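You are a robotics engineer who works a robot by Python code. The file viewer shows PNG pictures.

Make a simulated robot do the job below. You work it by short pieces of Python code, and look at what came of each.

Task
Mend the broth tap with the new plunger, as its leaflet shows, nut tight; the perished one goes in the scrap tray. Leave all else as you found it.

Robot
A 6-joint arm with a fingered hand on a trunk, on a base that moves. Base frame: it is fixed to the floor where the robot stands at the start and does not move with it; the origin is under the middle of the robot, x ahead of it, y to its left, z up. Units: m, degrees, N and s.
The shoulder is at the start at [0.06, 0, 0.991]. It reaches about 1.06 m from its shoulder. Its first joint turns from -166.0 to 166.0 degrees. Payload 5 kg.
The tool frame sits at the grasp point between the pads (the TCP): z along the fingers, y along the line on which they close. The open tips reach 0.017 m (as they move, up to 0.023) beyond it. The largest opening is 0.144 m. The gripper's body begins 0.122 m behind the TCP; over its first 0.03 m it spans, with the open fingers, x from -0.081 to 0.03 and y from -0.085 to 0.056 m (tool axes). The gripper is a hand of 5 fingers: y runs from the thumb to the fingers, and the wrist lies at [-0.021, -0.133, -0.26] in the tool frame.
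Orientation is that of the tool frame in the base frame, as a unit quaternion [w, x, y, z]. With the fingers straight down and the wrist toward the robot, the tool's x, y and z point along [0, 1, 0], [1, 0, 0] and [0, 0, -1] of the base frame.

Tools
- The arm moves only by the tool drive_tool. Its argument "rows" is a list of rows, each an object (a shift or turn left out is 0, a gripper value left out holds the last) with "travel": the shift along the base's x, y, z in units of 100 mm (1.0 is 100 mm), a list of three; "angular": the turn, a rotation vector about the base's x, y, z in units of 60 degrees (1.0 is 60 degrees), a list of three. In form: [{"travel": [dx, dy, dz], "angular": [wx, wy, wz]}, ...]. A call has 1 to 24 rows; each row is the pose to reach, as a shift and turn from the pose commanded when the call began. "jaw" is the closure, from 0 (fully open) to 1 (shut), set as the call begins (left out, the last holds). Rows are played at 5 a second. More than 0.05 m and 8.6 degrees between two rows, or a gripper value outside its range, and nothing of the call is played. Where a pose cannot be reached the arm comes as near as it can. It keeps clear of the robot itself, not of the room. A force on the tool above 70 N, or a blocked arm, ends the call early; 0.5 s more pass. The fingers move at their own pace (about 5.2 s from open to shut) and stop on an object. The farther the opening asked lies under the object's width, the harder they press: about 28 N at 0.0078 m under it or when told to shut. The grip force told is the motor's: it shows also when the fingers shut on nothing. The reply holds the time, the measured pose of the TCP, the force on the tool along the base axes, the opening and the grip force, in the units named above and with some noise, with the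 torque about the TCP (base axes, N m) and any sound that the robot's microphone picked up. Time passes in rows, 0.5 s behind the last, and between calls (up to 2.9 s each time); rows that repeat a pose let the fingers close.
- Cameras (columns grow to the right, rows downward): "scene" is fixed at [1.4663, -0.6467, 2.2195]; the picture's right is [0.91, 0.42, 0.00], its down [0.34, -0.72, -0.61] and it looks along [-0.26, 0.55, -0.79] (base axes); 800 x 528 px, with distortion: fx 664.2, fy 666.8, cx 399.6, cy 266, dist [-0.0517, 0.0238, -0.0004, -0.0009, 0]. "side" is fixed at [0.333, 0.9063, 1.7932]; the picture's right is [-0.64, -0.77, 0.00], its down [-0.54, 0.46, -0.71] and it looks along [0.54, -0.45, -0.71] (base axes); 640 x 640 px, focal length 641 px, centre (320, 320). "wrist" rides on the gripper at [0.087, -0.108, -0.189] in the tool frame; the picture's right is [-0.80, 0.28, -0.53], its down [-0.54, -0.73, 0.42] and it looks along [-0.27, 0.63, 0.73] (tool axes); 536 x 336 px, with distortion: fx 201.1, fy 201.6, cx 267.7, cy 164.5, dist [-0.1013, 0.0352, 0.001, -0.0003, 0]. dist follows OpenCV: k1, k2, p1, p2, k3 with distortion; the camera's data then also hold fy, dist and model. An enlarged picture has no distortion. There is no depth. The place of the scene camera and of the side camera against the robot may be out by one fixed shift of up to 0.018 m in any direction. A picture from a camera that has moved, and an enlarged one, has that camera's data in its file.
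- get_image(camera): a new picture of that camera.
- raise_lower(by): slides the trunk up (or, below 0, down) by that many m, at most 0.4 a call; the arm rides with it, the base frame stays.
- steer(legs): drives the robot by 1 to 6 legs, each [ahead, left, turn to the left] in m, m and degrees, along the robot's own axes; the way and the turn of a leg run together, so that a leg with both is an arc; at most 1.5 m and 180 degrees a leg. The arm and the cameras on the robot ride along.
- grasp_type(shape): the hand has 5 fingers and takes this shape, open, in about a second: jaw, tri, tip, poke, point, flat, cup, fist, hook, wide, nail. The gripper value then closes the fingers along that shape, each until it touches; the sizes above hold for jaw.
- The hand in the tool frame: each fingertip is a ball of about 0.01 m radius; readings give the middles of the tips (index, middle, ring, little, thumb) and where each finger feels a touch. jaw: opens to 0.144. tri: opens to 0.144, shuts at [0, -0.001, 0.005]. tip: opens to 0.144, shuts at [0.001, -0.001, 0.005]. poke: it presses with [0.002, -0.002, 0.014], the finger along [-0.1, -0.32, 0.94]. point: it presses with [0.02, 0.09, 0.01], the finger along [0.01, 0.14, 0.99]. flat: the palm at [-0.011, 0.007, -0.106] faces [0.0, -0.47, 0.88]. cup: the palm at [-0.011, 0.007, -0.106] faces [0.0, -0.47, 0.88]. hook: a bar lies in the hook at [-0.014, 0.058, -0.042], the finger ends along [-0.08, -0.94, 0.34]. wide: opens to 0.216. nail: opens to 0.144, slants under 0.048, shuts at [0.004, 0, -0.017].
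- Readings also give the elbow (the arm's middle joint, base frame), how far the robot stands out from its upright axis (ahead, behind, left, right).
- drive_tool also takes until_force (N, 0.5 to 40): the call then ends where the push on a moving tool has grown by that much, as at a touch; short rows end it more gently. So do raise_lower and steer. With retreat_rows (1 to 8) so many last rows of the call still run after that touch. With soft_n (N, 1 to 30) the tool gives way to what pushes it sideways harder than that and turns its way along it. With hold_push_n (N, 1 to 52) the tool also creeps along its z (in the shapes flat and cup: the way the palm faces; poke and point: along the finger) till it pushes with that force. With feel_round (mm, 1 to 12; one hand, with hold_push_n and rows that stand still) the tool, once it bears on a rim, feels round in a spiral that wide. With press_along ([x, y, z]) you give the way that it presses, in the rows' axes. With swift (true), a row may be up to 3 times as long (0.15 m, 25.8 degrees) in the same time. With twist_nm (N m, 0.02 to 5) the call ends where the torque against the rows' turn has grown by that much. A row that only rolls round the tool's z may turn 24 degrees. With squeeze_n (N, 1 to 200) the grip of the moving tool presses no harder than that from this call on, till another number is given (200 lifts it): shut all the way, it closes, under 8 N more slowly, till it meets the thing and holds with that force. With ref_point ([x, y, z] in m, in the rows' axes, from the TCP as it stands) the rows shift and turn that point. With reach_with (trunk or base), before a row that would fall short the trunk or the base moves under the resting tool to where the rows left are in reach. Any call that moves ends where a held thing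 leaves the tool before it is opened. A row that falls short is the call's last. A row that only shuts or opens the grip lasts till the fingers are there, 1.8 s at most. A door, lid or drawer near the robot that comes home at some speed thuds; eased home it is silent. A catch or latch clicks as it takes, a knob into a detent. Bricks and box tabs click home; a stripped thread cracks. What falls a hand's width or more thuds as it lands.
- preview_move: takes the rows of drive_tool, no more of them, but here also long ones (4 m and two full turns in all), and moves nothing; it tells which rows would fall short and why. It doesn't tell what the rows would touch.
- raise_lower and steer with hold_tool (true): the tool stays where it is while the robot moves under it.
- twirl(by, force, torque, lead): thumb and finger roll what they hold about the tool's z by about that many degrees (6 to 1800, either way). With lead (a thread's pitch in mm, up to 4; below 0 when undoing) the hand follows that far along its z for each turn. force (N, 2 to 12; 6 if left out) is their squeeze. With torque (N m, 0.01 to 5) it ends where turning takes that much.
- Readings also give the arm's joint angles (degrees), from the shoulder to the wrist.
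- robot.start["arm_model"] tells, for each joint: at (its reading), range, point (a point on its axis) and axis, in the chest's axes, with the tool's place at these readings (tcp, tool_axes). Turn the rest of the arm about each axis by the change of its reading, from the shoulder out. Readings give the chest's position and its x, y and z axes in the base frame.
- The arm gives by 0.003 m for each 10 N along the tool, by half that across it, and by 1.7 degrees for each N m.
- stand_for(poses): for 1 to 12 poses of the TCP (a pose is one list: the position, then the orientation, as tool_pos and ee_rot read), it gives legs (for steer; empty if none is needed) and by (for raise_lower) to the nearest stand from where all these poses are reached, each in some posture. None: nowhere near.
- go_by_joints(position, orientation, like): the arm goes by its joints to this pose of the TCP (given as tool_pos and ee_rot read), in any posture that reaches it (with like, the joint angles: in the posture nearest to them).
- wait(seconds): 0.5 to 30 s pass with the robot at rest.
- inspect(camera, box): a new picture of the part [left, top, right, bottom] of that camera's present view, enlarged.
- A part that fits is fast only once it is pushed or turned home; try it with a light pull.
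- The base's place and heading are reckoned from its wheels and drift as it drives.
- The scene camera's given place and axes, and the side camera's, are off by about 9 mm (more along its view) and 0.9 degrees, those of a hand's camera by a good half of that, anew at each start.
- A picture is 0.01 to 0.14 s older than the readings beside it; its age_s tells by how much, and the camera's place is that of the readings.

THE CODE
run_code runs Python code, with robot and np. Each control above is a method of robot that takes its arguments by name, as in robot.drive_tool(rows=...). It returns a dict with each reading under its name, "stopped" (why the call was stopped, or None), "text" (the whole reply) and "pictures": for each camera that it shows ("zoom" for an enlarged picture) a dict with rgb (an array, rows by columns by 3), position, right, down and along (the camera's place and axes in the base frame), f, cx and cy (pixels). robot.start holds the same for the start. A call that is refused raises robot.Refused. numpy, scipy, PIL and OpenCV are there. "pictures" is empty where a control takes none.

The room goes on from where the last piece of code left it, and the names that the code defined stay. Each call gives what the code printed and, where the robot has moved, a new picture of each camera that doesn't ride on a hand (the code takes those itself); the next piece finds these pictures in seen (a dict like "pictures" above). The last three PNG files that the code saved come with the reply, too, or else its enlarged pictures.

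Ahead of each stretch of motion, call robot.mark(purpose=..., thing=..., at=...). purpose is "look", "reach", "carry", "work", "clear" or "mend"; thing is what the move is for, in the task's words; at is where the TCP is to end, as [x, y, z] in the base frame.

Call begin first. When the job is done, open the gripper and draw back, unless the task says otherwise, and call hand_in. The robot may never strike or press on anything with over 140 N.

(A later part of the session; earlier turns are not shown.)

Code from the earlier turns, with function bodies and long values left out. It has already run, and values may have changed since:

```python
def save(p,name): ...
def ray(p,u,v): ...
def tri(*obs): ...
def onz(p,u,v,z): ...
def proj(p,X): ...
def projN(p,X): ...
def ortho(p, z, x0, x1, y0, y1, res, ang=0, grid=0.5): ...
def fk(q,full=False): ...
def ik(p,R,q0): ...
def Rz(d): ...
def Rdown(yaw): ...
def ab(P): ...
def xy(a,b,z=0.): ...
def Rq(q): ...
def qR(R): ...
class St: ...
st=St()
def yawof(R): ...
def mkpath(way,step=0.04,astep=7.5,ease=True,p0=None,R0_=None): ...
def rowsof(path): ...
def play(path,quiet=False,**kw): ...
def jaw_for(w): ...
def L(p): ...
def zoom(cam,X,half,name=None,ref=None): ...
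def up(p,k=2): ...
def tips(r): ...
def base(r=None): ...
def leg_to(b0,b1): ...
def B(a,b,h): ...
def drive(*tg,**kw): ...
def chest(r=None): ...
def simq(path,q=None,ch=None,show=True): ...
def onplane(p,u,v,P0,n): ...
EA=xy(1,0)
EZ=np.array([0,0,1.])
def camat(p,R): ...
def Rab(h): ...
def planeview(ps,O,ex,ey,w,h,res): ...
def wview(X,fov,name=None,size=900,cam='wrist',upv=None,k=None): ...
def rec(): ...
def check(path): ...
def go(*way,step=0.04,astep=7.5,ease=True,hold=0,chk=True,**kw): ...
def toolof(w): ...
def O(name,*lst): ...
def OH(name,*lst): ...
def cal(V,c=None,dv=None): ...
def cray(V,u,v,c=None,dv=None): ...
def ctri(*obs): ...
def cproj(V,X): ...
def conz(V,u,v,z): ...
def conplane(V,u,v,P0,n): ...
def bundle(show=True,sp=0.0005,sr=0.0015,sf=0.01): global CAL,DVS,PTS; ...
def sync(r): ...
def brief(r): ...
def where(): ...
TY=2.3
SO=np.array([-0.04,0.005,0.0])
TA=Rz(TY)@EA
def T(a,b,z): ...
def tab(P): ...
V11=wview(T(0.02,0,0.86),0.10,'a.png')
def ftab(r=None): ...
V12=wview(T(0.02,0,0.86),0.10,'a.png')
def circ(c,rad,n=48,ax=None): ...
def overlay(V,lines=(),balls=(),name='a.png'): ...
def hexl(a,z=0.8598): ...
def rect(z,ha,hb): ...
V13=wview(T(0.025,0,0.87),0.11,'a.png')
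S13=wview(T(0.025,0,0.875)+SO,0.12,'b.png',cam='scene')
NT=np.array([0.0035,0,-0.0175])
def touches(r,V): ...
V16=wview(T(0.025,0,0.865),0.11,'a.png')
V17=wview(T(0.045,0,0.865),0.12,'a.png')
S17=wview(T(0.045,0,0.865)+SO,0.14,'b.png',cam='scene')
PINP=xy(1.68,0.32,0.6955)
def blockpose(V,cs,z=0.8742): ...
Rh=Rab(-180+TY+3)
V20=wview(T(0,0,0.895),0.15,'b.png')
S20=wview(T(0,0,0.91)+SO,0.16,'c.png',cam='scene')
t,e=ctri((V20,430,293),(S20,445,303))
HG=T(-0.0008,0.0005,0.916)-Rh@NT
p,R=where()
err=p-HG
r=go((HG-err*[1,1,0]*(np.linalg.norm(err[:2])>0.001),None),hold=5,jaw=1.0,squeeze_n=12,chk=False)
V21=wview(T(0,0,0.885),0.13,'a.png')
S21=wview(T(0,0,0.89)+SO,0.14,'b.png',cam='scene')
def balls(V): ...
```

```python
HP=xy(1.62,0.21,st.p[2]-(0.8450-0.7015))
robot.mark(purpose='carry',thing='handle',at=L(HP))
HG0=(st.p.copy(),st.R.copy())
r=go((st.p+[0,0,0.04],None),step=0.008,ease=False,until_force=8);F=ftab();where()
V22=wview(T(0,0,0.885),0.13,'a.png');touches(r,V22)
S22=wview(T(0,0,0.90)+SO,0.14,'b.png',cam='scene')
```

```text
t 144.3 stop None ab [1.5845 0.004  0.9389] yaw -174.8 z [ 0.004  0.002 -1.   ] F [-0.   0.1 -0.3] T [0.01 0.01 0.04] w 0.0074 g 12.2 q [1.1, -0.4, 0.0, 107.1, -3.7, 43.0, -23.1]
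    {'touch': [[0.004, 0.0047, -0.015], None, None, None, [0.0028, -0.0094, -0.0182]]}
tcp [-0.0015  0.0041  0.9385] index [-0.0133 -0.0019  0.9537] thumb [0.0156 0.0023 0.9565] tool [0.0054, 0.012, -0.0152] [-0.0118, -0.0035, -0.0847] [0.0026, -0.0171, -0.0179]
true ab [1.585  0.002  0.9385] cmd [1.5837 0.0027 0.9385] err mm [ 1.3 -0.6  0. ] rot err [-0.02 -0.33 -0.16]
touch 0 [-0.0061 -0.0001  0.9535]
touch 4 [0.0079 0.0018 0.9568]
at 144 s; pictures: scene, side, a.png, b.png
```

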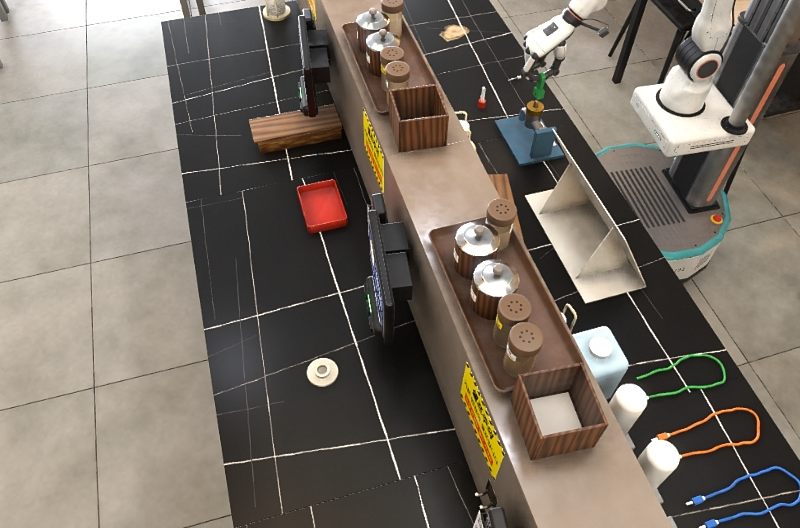

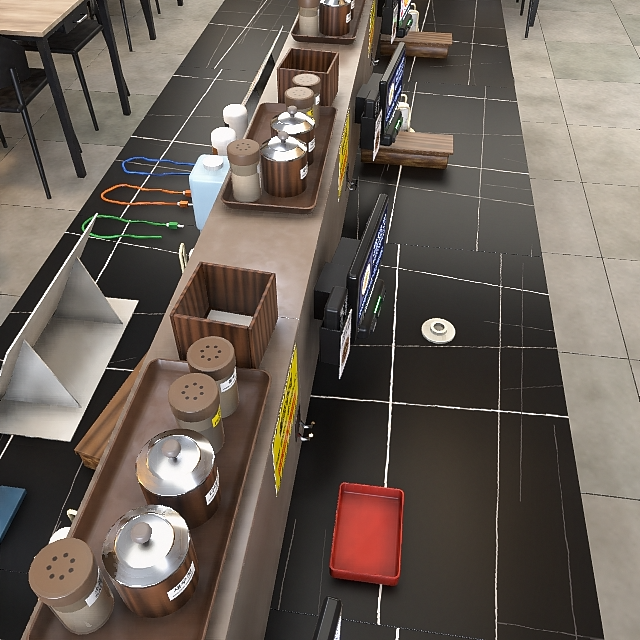

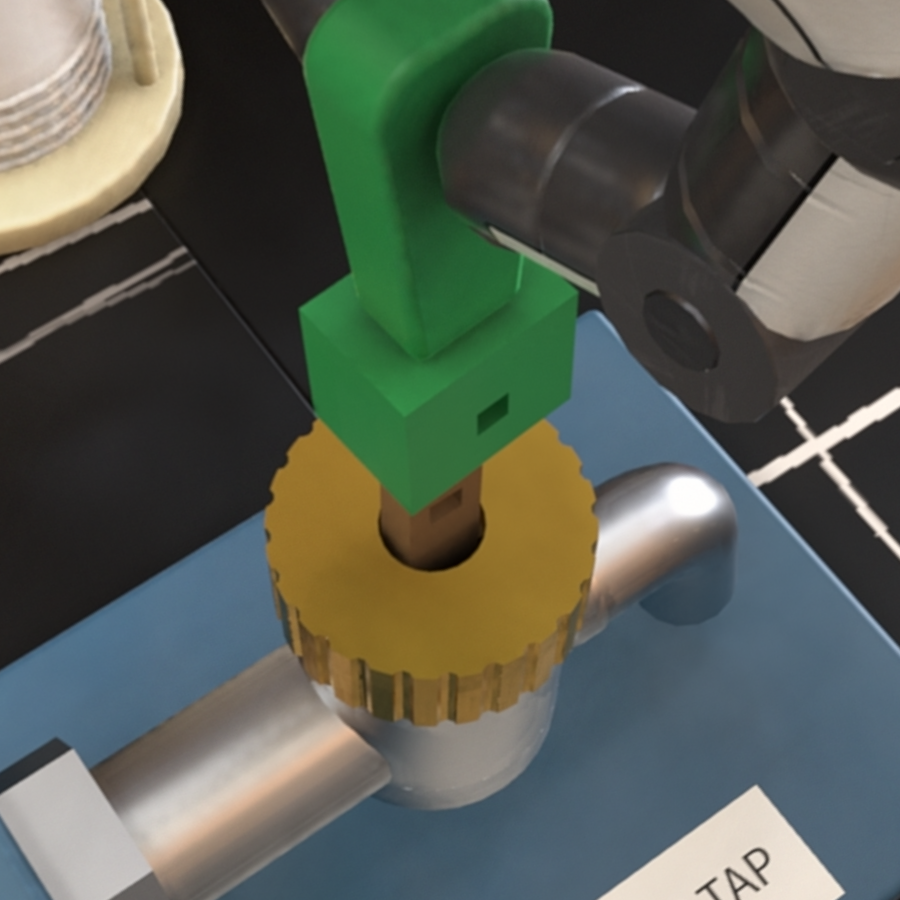

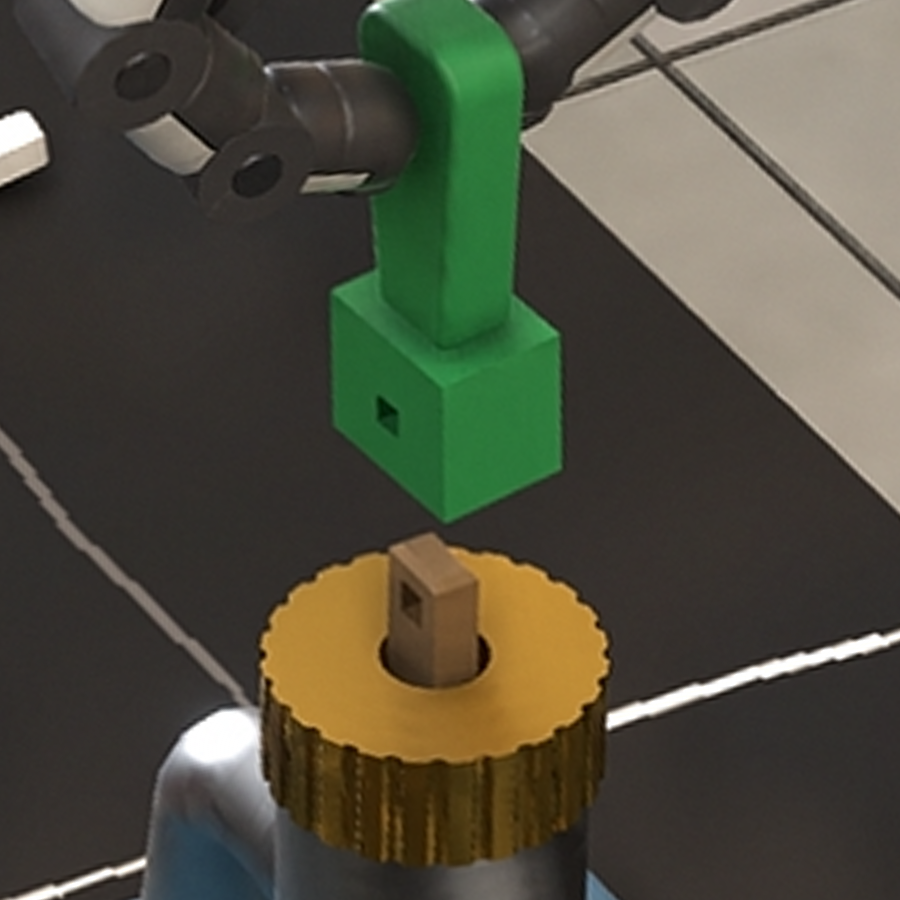

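```python
r=go((xy(1.60,0.10,0.935),None),(HP+[0,0,0.07],None),(HP+[0,0,0.010],None));where()
r=go((HP+[0,0,-0.012],None),step=0.002,ease=False,until_force=2.5);p,R=where();print(r['fingertips'])
st.p=np.r_[HP[:2],p[2]];st.R=Rh.copy();HP_T=(p,R)
V23=wview(st.p-0.02*EZ,0.12,'a.png')
```

```text
t 147.1 stop None ab [1.6205 0.2103 0.7638] yaw -174.9 z [ 0.007 -0.001 -1.   ] F [ 0.2  0.7 -1.6] T [-0.03 -0.02  0.01] w 0.0073 g 11.9 q [27.7, 14.3, 0.0, 115.8, 40.8, 30.8, -81.7]
    {'touch': [[0.0038, 0.0056, -0.0138], None, None, None, [0.0028, -0.0089, -0.0186]]}
true ab [1.6203 0.2097 0.7636] cmd [1.62  0.21  0.765] err mm [ 0.3 -0.3 -1.4] rot err [-0.01 -0.4  -0.09]
t 149.3 stop stopped in row 8: the force on the tool changed by as much as was asked; the commanded pose now lies on the row's line, as far along as the tool got ab [1.6201 0.2086 0.751 ] yaw -174.9 z [ 0.007 -0.001 -1.   ] F [0.8 0.9 0.1] T [-0.04 -0.    0.03] w 0.0071 g 11.5 q [27.8, 15.2, 0.0, 116.5, 43.7, 29.6, -84.4]
    {'touch': [[0.0031, 0.0053, -0.0143], None, None, None, [0.0033, -0.0092, -0.0172]], 'stopped in row 8': "the force on the tool changed by as much as was asked; the commanded pose now lies on the row's line, as far along as the tool got"}
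true ab [1.6205 0.2099 0.7524] cmd [1.6201 0.2086 0.751 ] err mm [0.4 1.3 1.4] rot err [-0.01 -0.02  0.1 ]
[[0.0054, 0.012, -0.0152], [-0.0118, -0.0035, -0.0847], [-0.0354, -0.0058, -0.0924], [-0.0523, -0.0075, -0.0997], [0.0026, -0.0171, -0.0179]]
at 149 s; pictures: scene, side, a.png
```

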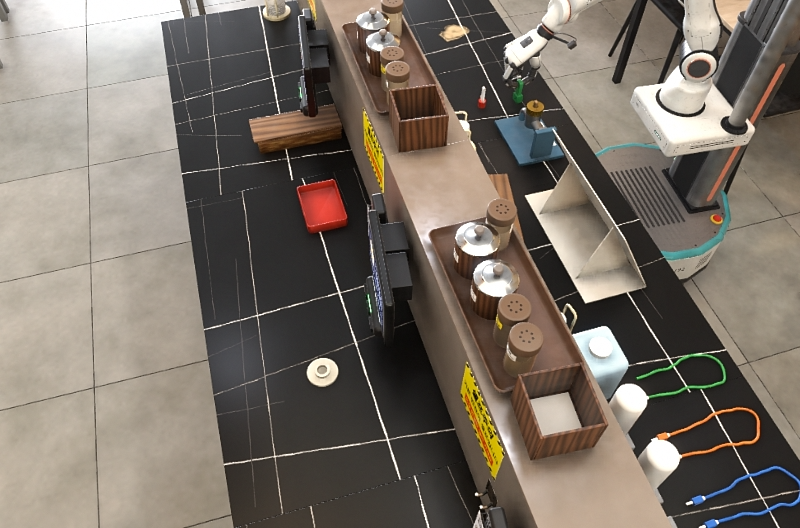

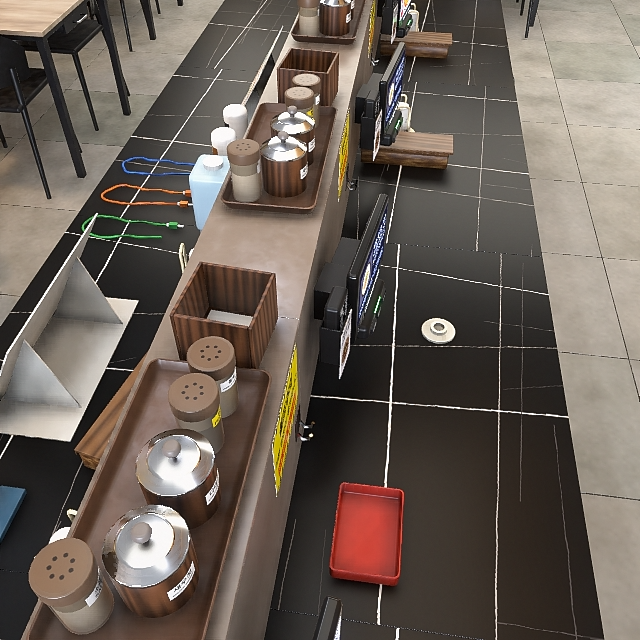

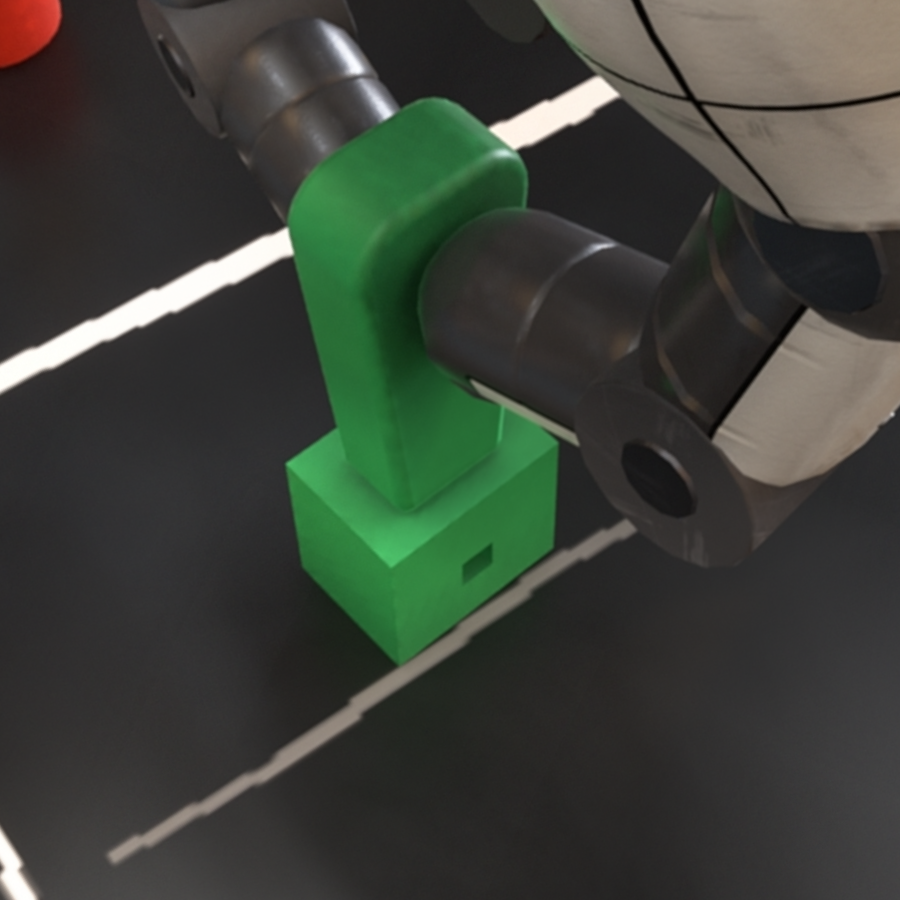

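```python
robot.mark(purpose='clear',thing='handle',at=L(st.p+[0,0,0.1]))
r=go((st.p,None),hold=1,jaw=jaw_for(0.04),chk=False);print(r['fingertips'])
V24=wview(st.p-0.02*EZ,0.12,'a.png')
S24=wview(st.p-0.02*EZ+SO,0.16,'b.png',cam='scene')
robot.mark(purpose='reach',thing='nut',at=L(T(0,0,0.839)))
r=go((st.p+[0,0,0.06],None),(xy(1.605,0.13,0.89),Rab(-230)),jaw=jaw_for(0.08))
r=robot.grasp_type(shape='tri');st.last=r;brief(r);print(r['fingertips'])
for y0 in(-300,-330,-360):
    path=mkpath([(T(0,0,0.90),Rab(y0)),(T(0,0,0.839),None)]);print(y0,check(path));Q=simq(path,show=False);print(Q[-1].round(0))
```

```text
t 151.2 stop None ab [1.6201 0.2086 0.7509] yaw -174.9 z [ 0.007 -0.001 -1.   ] F [ 0.4 -0.6  0.9] T [-0.02 -0.04 -0.03] w 0.0397 g 0.1 q [27.8, 15.2, 0.0, 116.5, 43.7, 29.6, -84.4]
    {'mean force': [-0.18, 0.1, 0.18]}
[[0.0024, 0.0292, -0.0166], [-0.0112, -0.0061, -0.0669], [-0.0354, -0.0101, -0.0795], [-0.0504, -0.0115, -0.088], [0.0022, -0.0314, -0.0181]]
t 154.4 stop None ab [1.6065 0.1289 0.8896] yaw -230.0 z [-0.002 -0.006 -1.   ] F [ 0.2  0.7 -0.1] T [0.01 0.01 0.  ] w 0.0807 g 0.1 q [2.0, 2.7, 0.0, 110.9, -51.3, 53.1, 54.6]
t 155.3 stop None ab [1.6063 0.1289 0.8897] yaw -230.0 z [-0.002 -0.006 -1.   ] F [ 0.1 -0.1  0.1] T [ 0.01 -0.01  0.  ] w 0.1364 g 0.0 q [2.0, 2.7, 0.0, 110.9, -51.3, 53.1, 54.6]
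[[0.0118, 0.0781, 0.0066], [-0.012, 0.0791, 0.006], [-0.0354, -0.0101, -0.0795], [-0.0504, -0.0115, -0.088], [-0.0003, -0.0821, 0.003]]
-300 (True, 'every row is in reach')
[-15.  35.   0.  75. -67. 120.  95.   0.]
-330 (True, 'every row is in reach')
[-10.  44.   0.  60. -71. 144. 101.   0.]
-360 (False, 'would fall short: row 15, 16, 17, 18 (row 15: joint 5 at its end (1 is at the shoulder); short by 0.003 m and 2.0 degrees; another posture of the arm reaches the last pose; with reach_with the robot looks for a place from which the rows are in reach)')
[   -5.    49.     0.    52. -1548.  1641. -1367.     0.]
at 156 s; pictures: scene, side, a.png, b.png
```

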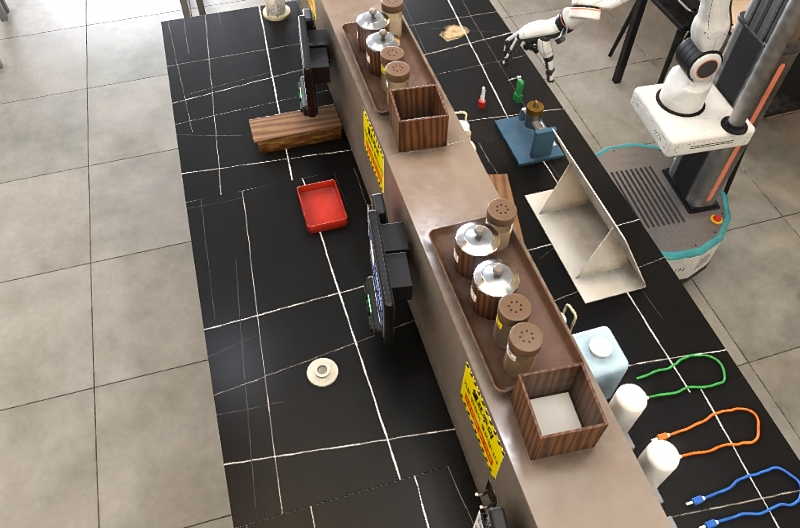

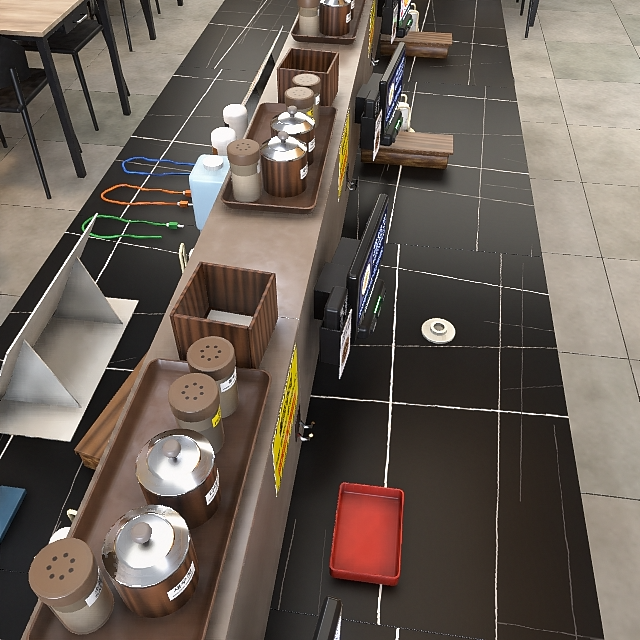

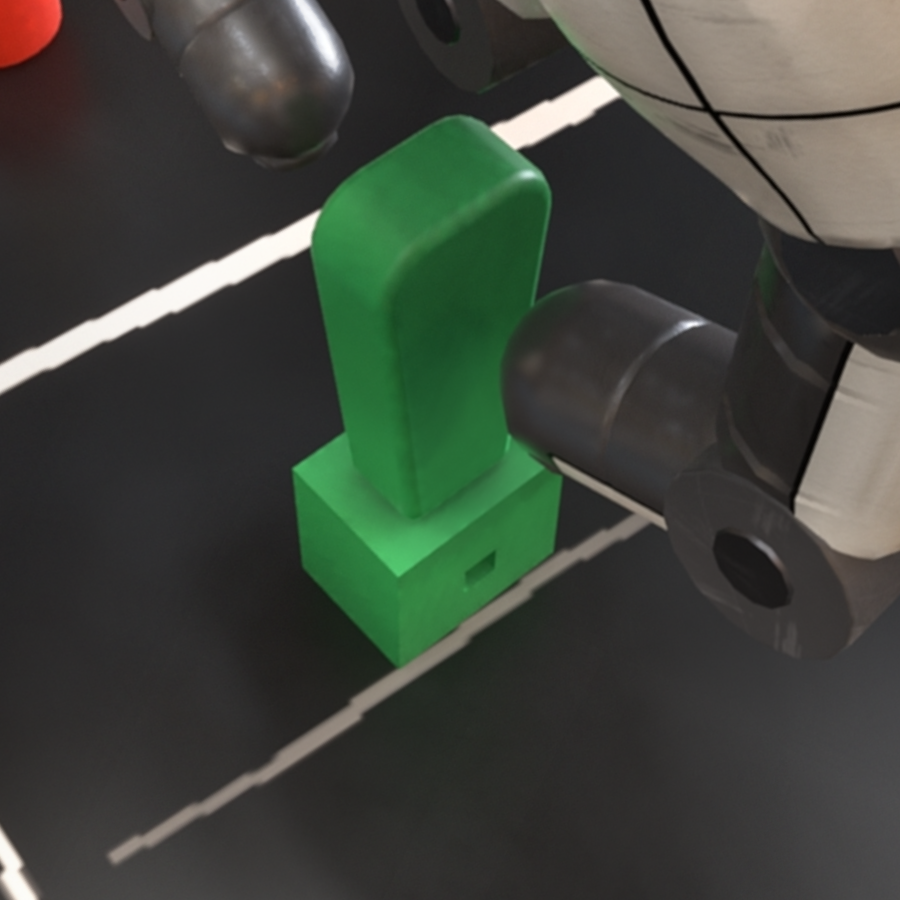

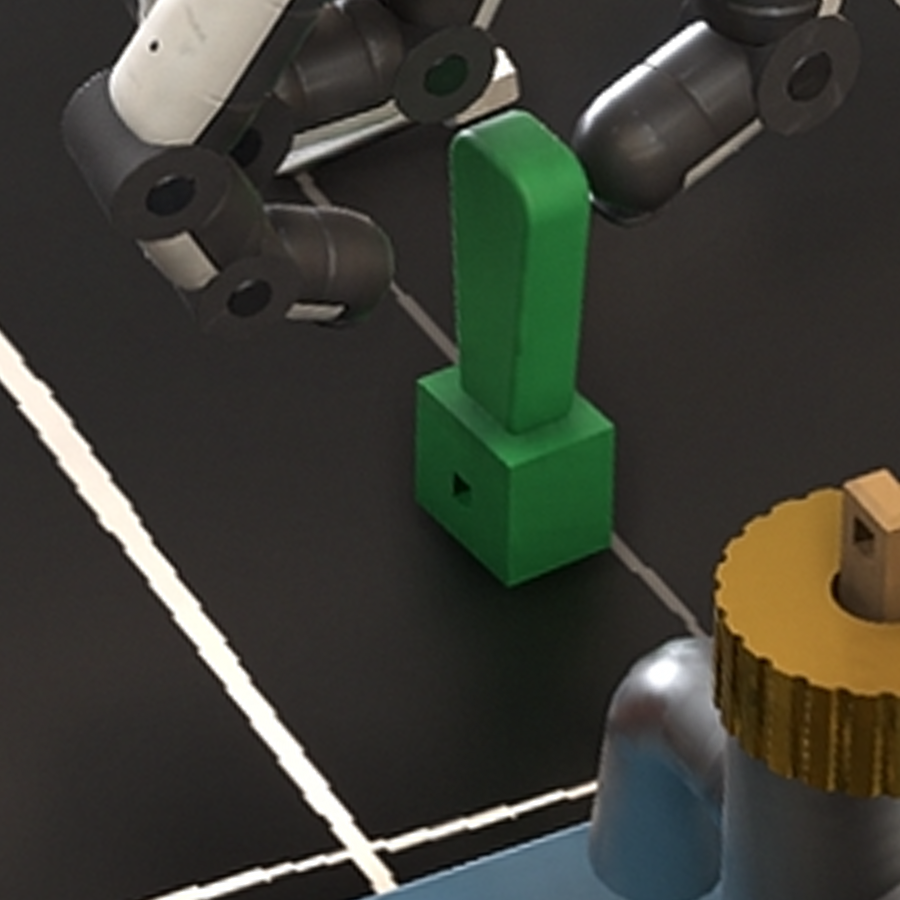

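```python
C0=np.r_[PTS['nutc'][:2],0];ZN=0.8446
r=go((T(0,0.02,0.892),Rab(-300)),(T(0,0,0.88),Rab(-310)),jaw=jaw_for(0.078),astep=7);F=ftab()
r=go((T(0,0,0.8395),None),step=0.015);F=ftab();where()
V25=wview(T(0,0,0.84),0.14)
S25=wview(T(0,0,0.85)+SO,0.16,cam='scene')
overlay(V25,[circ(T(0,0,ZN),0.0275),circ(T(0,0,ZN-0.021),0.0275)],balls(V25),'a.png');overlay(S25,[circ(T(0,0,ZN),0.0275),circ(T(0,0,ZN-0.021),0.0275)],balls(V25),'b.png')
```

```text
t 162.2 stop None ab [ 1.5889 -0.0018  0.8798] yaw -310.2 z [-0.007 -0.002 -1.   ] F [-0.4  0.   0. ] T [0.01 0.01 0.02] w 0.0778 g 0.0 q [-13.2, 36.0, 0.0, 66.2, -73.7, 136.1, 90.1]
tcp [0.0014 0.0014 0.8796] index [0.0254 0.0454 0.8731] thumb [-0.0318 -0.0359  0.8758] tool [0.0118, 0.0487, 0.0062] [-0.0115, 0.0494, 0.0064] [-0.0006, -0.0499, 0.004]
t 163.6 stop None ab [ 1.5872 -0.0022  0.8388] yaw -310.2 z [-0.006 -0.    -1.   ] F [-0.7 -0.5  0.5] T [-0.01 -0.01  0.01] w 0.0778 g 0.0 q [-13.2, 37.4, 0.0, 69.7, -68.1, 128.3, 97.2]
tcp [0.0014 0.001  0.8386] index [0.0255 0.0449 0.8321] thumb [-0.0319 -0.0362  0.8348] tool [0.0118, 0.0487, 0.0062] [-0.0115, 0.0494, 0.0064] [-0.0006, -0.0499, 0.004]
true ab [ 1.588  -0.001   0.8386] cmd [ 1.5867 -0.0021  0.8395] err mm [ 1.3  1.  -0.9] rot err [-0.21  0.19 -0.18]
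at 164 s; pictures: scene, side, a.png, b.png
```

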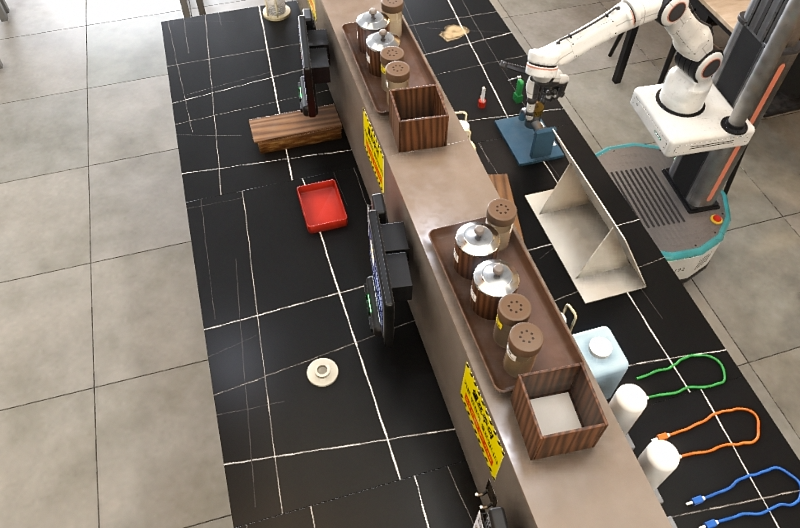

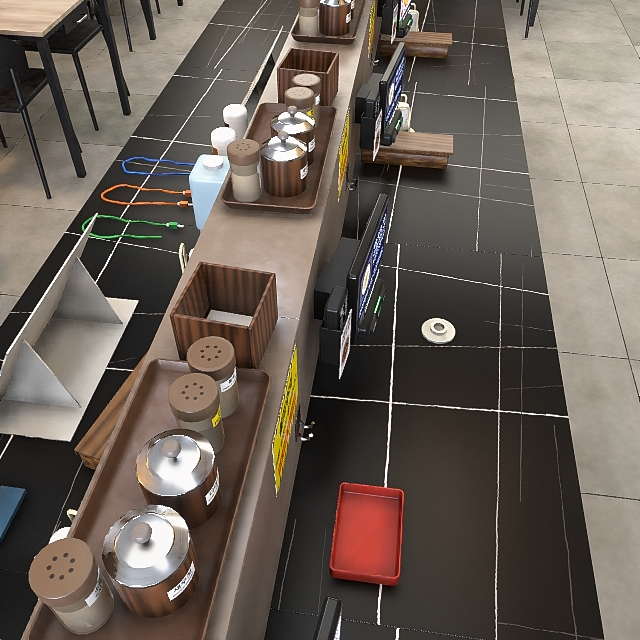

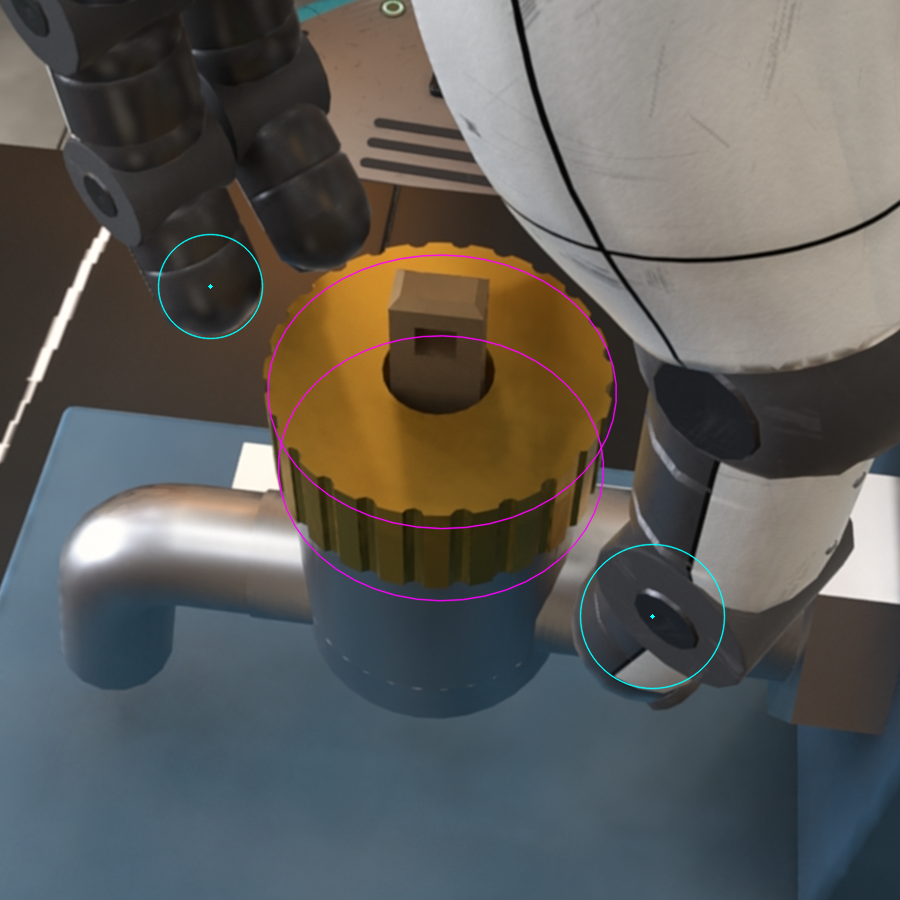

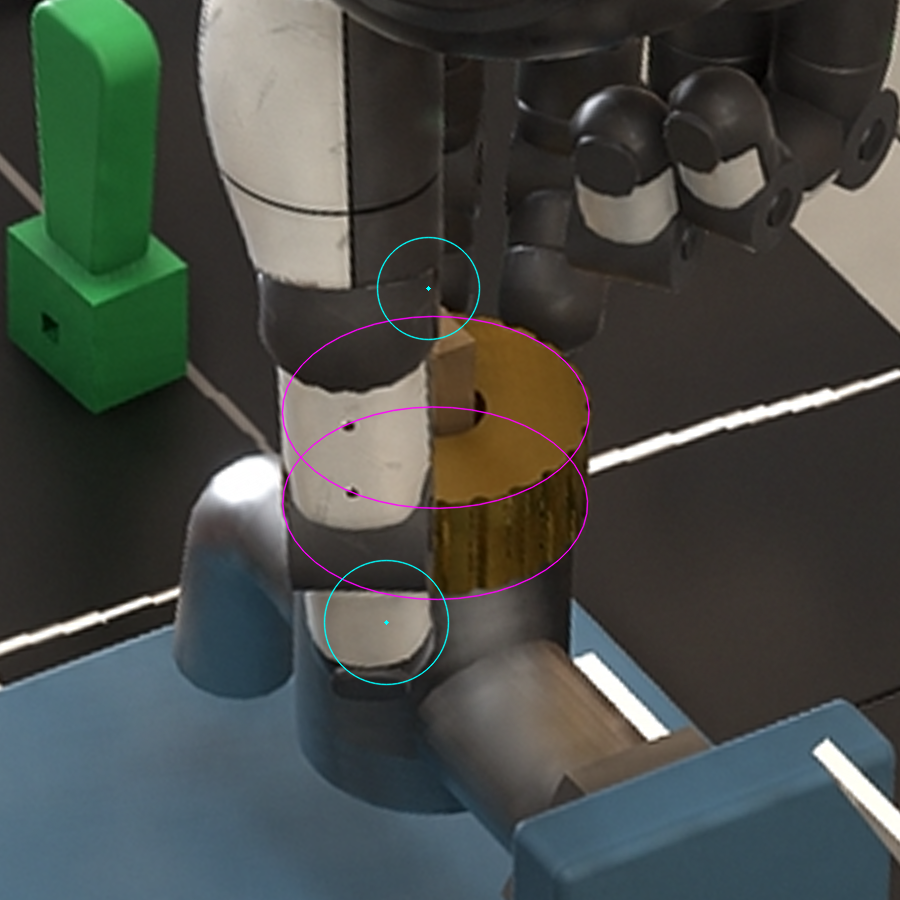

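```python
robot.mark(purpose='work',thing='nut',at=L(T(0,0,0.84)))
r=go((st.p,None),hold=4,jaw=1.0,squeeze_n=25,chk=False);F=ftab();print(r['fingertips'])
V26=wview(T(0,0,0.84),0.11,'a.png')
r=go((st.p,Rab(-288)),astep=3,ease=False,twist_nm=1.5);F=ftab()
V27=wview(T(0,0,0.84),0.11,'b.png')
S27=wview(T(0,0,0.85)+SO,0.16,'c.png',cam='scene')
```

```text
t 166.3 stop None ab [ 1.5872 -0.002   0.8385] yaw -310.1 z [-0.006 -0.    -1.   ] F [-0.1  1.2 -0.6] T [ 0.01 -0.01  0.  ] w 0.0458 g 24.9 q [-13.2, 37.4, 0.0, 69.7, -68.0, 128.2, 97.2]
    {'mean force': [-0.29, 0.29, 0.07], 'touch': [[0.0096, 0.026, 0.0047], [-0.0102, 0.0252, 0.0049], None, None, [-0.0004, -0.0268, 0.0038]]}
tcp [0.0013 0.0011 0.8382] index [0.014  0.0326 0.8331] thumb [-0.0222 -0.0244  0.8342] tool [0.0119, 0.0318, 0.005] [-0.0135, 0.0321, 0.0052] [0.0001, -0.0347, 0.0042]
[[0.0119, 0.0318, 0.005], [-0.0135, 0.0321, 0.0052], [-0.0345, -0.007, -0.0917], [-0.0522, -0.0079, -0.1001], [0.0001, -0.0347, 0.0042]]
t 168.2 stop None ab [ 1.5875 -0.002   0.8386] yaw -288.5 z [-0.006  0.001 -1.   ] F [-0.7 -0.6  0.3] T [-0.05 -0.01 -0.13] w 0.045 g 25.2 q [-15.8, 29.8, 0.0, 81.6, -65.8, 109.9, 93.4]
    {'touch': [[0.0113, 0.024, 0.0049], [-0.0101, 0.0243, 0.0044], None, None, [0.0003, -0.0278, 0.0048]]}
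tcp [-0.0001  0.0004  0.8384] index [-0.0004  0.0333  0.8335] thumb [-0.0138 -0.0332  0.8346] tool [0.0118, 0.0307, 0.0048] [-0.0127, 0.0315, 0.0051] [0.0009, -0.0363, 0.0041]
at 168 s; pictures: scene, side, a.png, b.png, c.png
```

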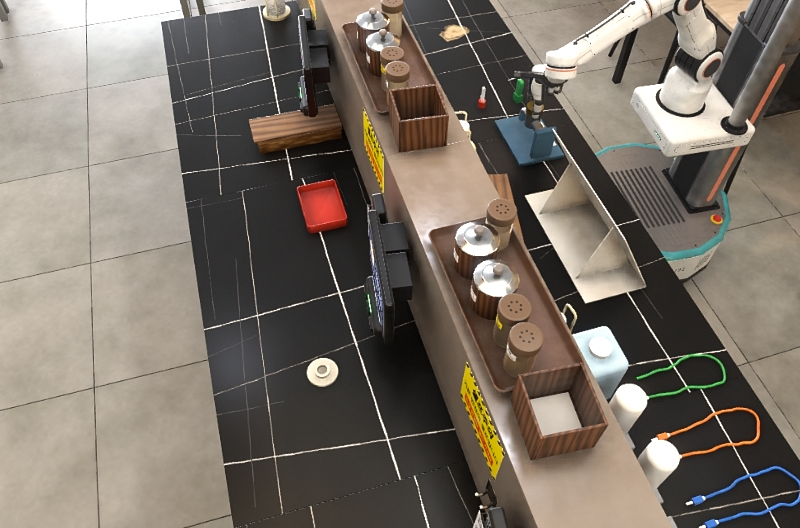

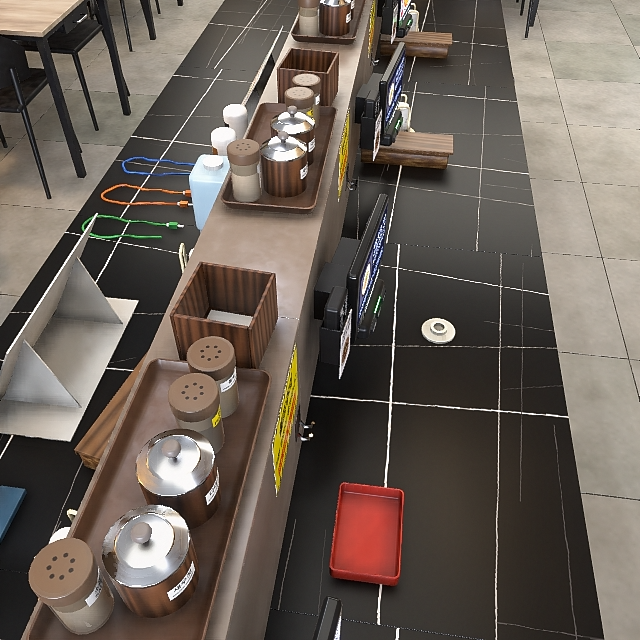

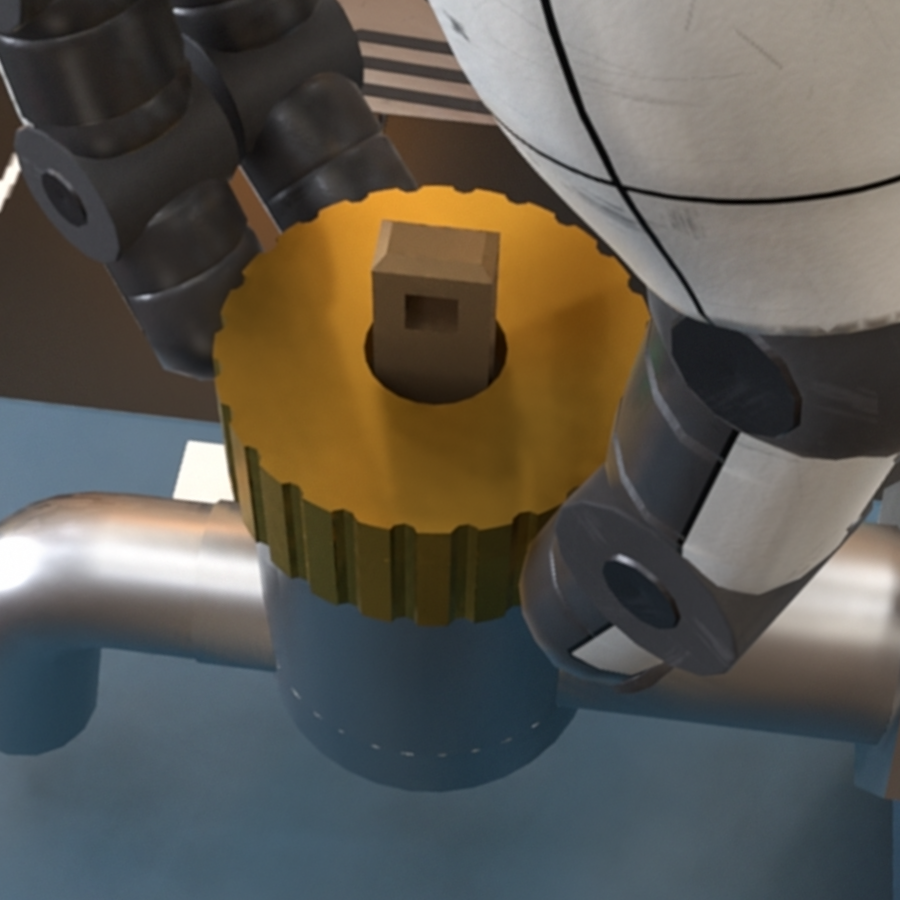

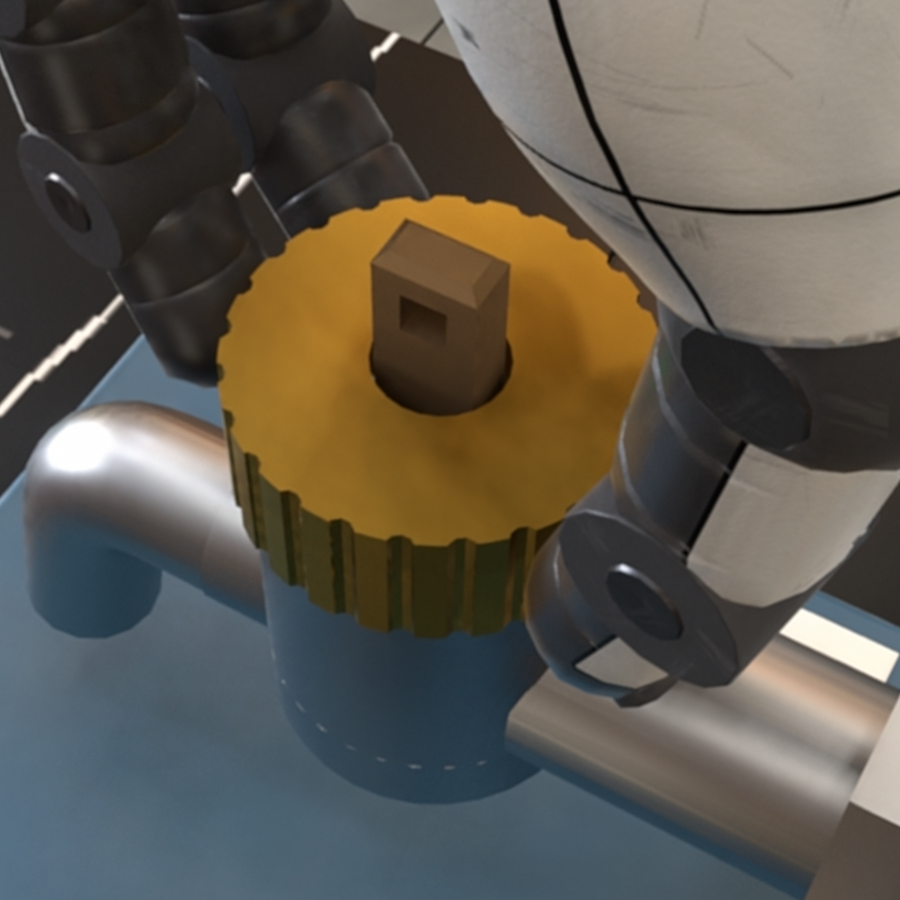

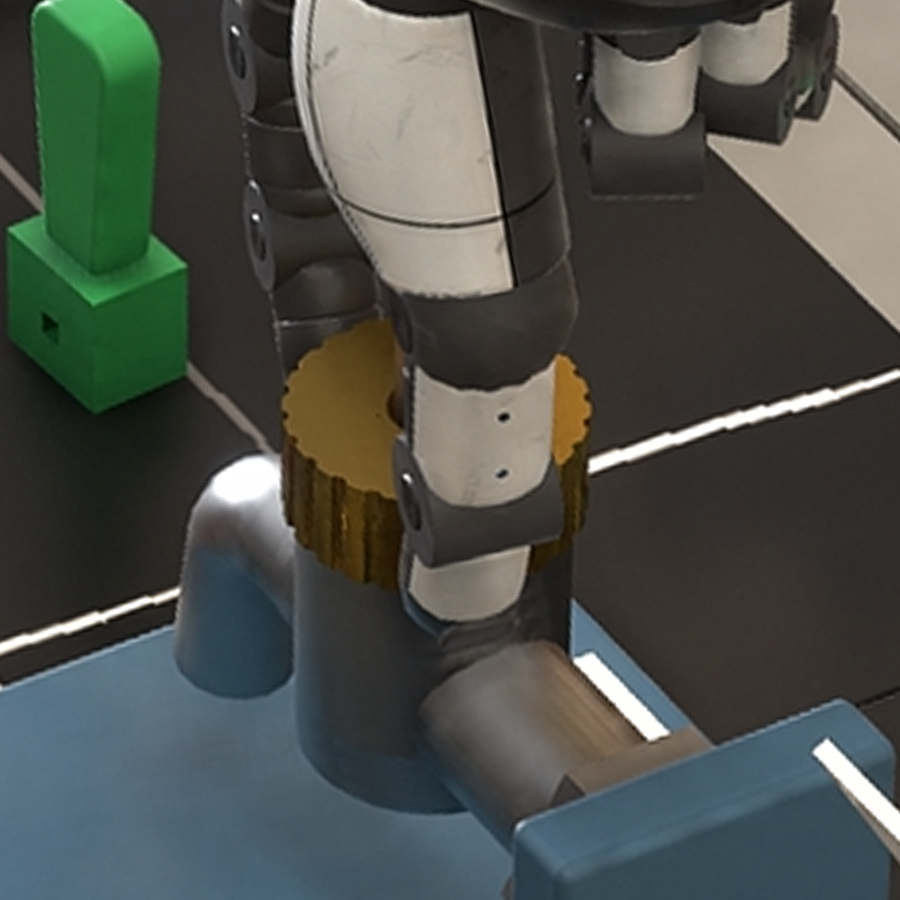

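```python
def turnpath(y0,y1,z0,z1,astep=8.0,off=None):
    n=int(np.ceil(abs(y1-y0)/astep))+1;w=np.ones(n);w[0]=w[-1]=0.5;s=np.cumsum(w)/w.sum()
    return [(T(0,0,z0+(z1-z0)*f)-(0 if off is None else Rab(y0+(y1-y0)*f)@off),Rab(y0+(y1-y0)*f)) for f in s]
path=turnpath(-288,-195,0.8395,0.8405);print(check(path))
r=play(path,twist_nm=1.0);F=ftab()
path=turnpath(-195,-100,0.8405,0.8420);ok,t=check(path);print(t)
if ok and not r['stopped']: r=play(path+[path[-1]]*2,twist_nm=1.0);F=ftab()
V28=wview(T(0,0,0.84),0.11,'a.png')
S28=wview(T(0,0,0.85)+SO,0.16,'b.png',cam='scene')
```

```text
(True, 'every row is in reach')
t 171.1 stop None ab [ 1.5877 -0.0021  0.8399] yaw -195.1 z [ 0.008  0.    -1.   ] F [ 0.1 -2.8  0.5] T [-0.02  0.07 -0.05] w 0.0449 g 25.2 q [-5.8, 3.9, 0.0, 116.7, -34.4, 31.2, 31.9]
    {'touch': [[0.0108, 0.0238, 0.0051], [-0.01, 0.0252, 0.0046], None, None, [0.0013, -0.0277, 0.0039]]}
tcp [ 0.0008 -0.0008  0.8392] index [-0.0327 -0.0038  0.8338] thumb [ 0.0352 -0.0124  0.8354] tool [0.0129, 0.0311, 0.005] [-0.0121, 0.0324, 0.0058] [0.0009, -0.0363, 0.0041]
every row is in reach
t 174.1 stop None ab [ 1.5894 -0.003   0.8397] yaw -100.2 z [ 0.001  0.006 -1.   ] F [ 2.3 -2.1 -0.9] T [-0.09  0.01  0.01] w 0.0449 g 25.1 q [10.1, 24.8, 0.0, 89.0, 14.2, 85.3, -130.5]
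    {'mean force': [2.87, -0.26, -0.63], 'touch': [[0.0111, 0.0251, 0.0061], [-0.01, 0.0248, 0.0053], None, None, [0.0017, -0.0274, 0.0036]]}
tcp [ 0.0022 -0.      0.8404] index [ 0.0077 -0.0343  0.8351] thumb [0.0107 0.0334 0.8369] tool [0.0127, 0.0324, 0.0051] [-0.0121, 0.0324, 0.0058] [0.0012, -0.0344, 0.0037]
at 174 s; pictures: scene, side, a.png, b.png
```

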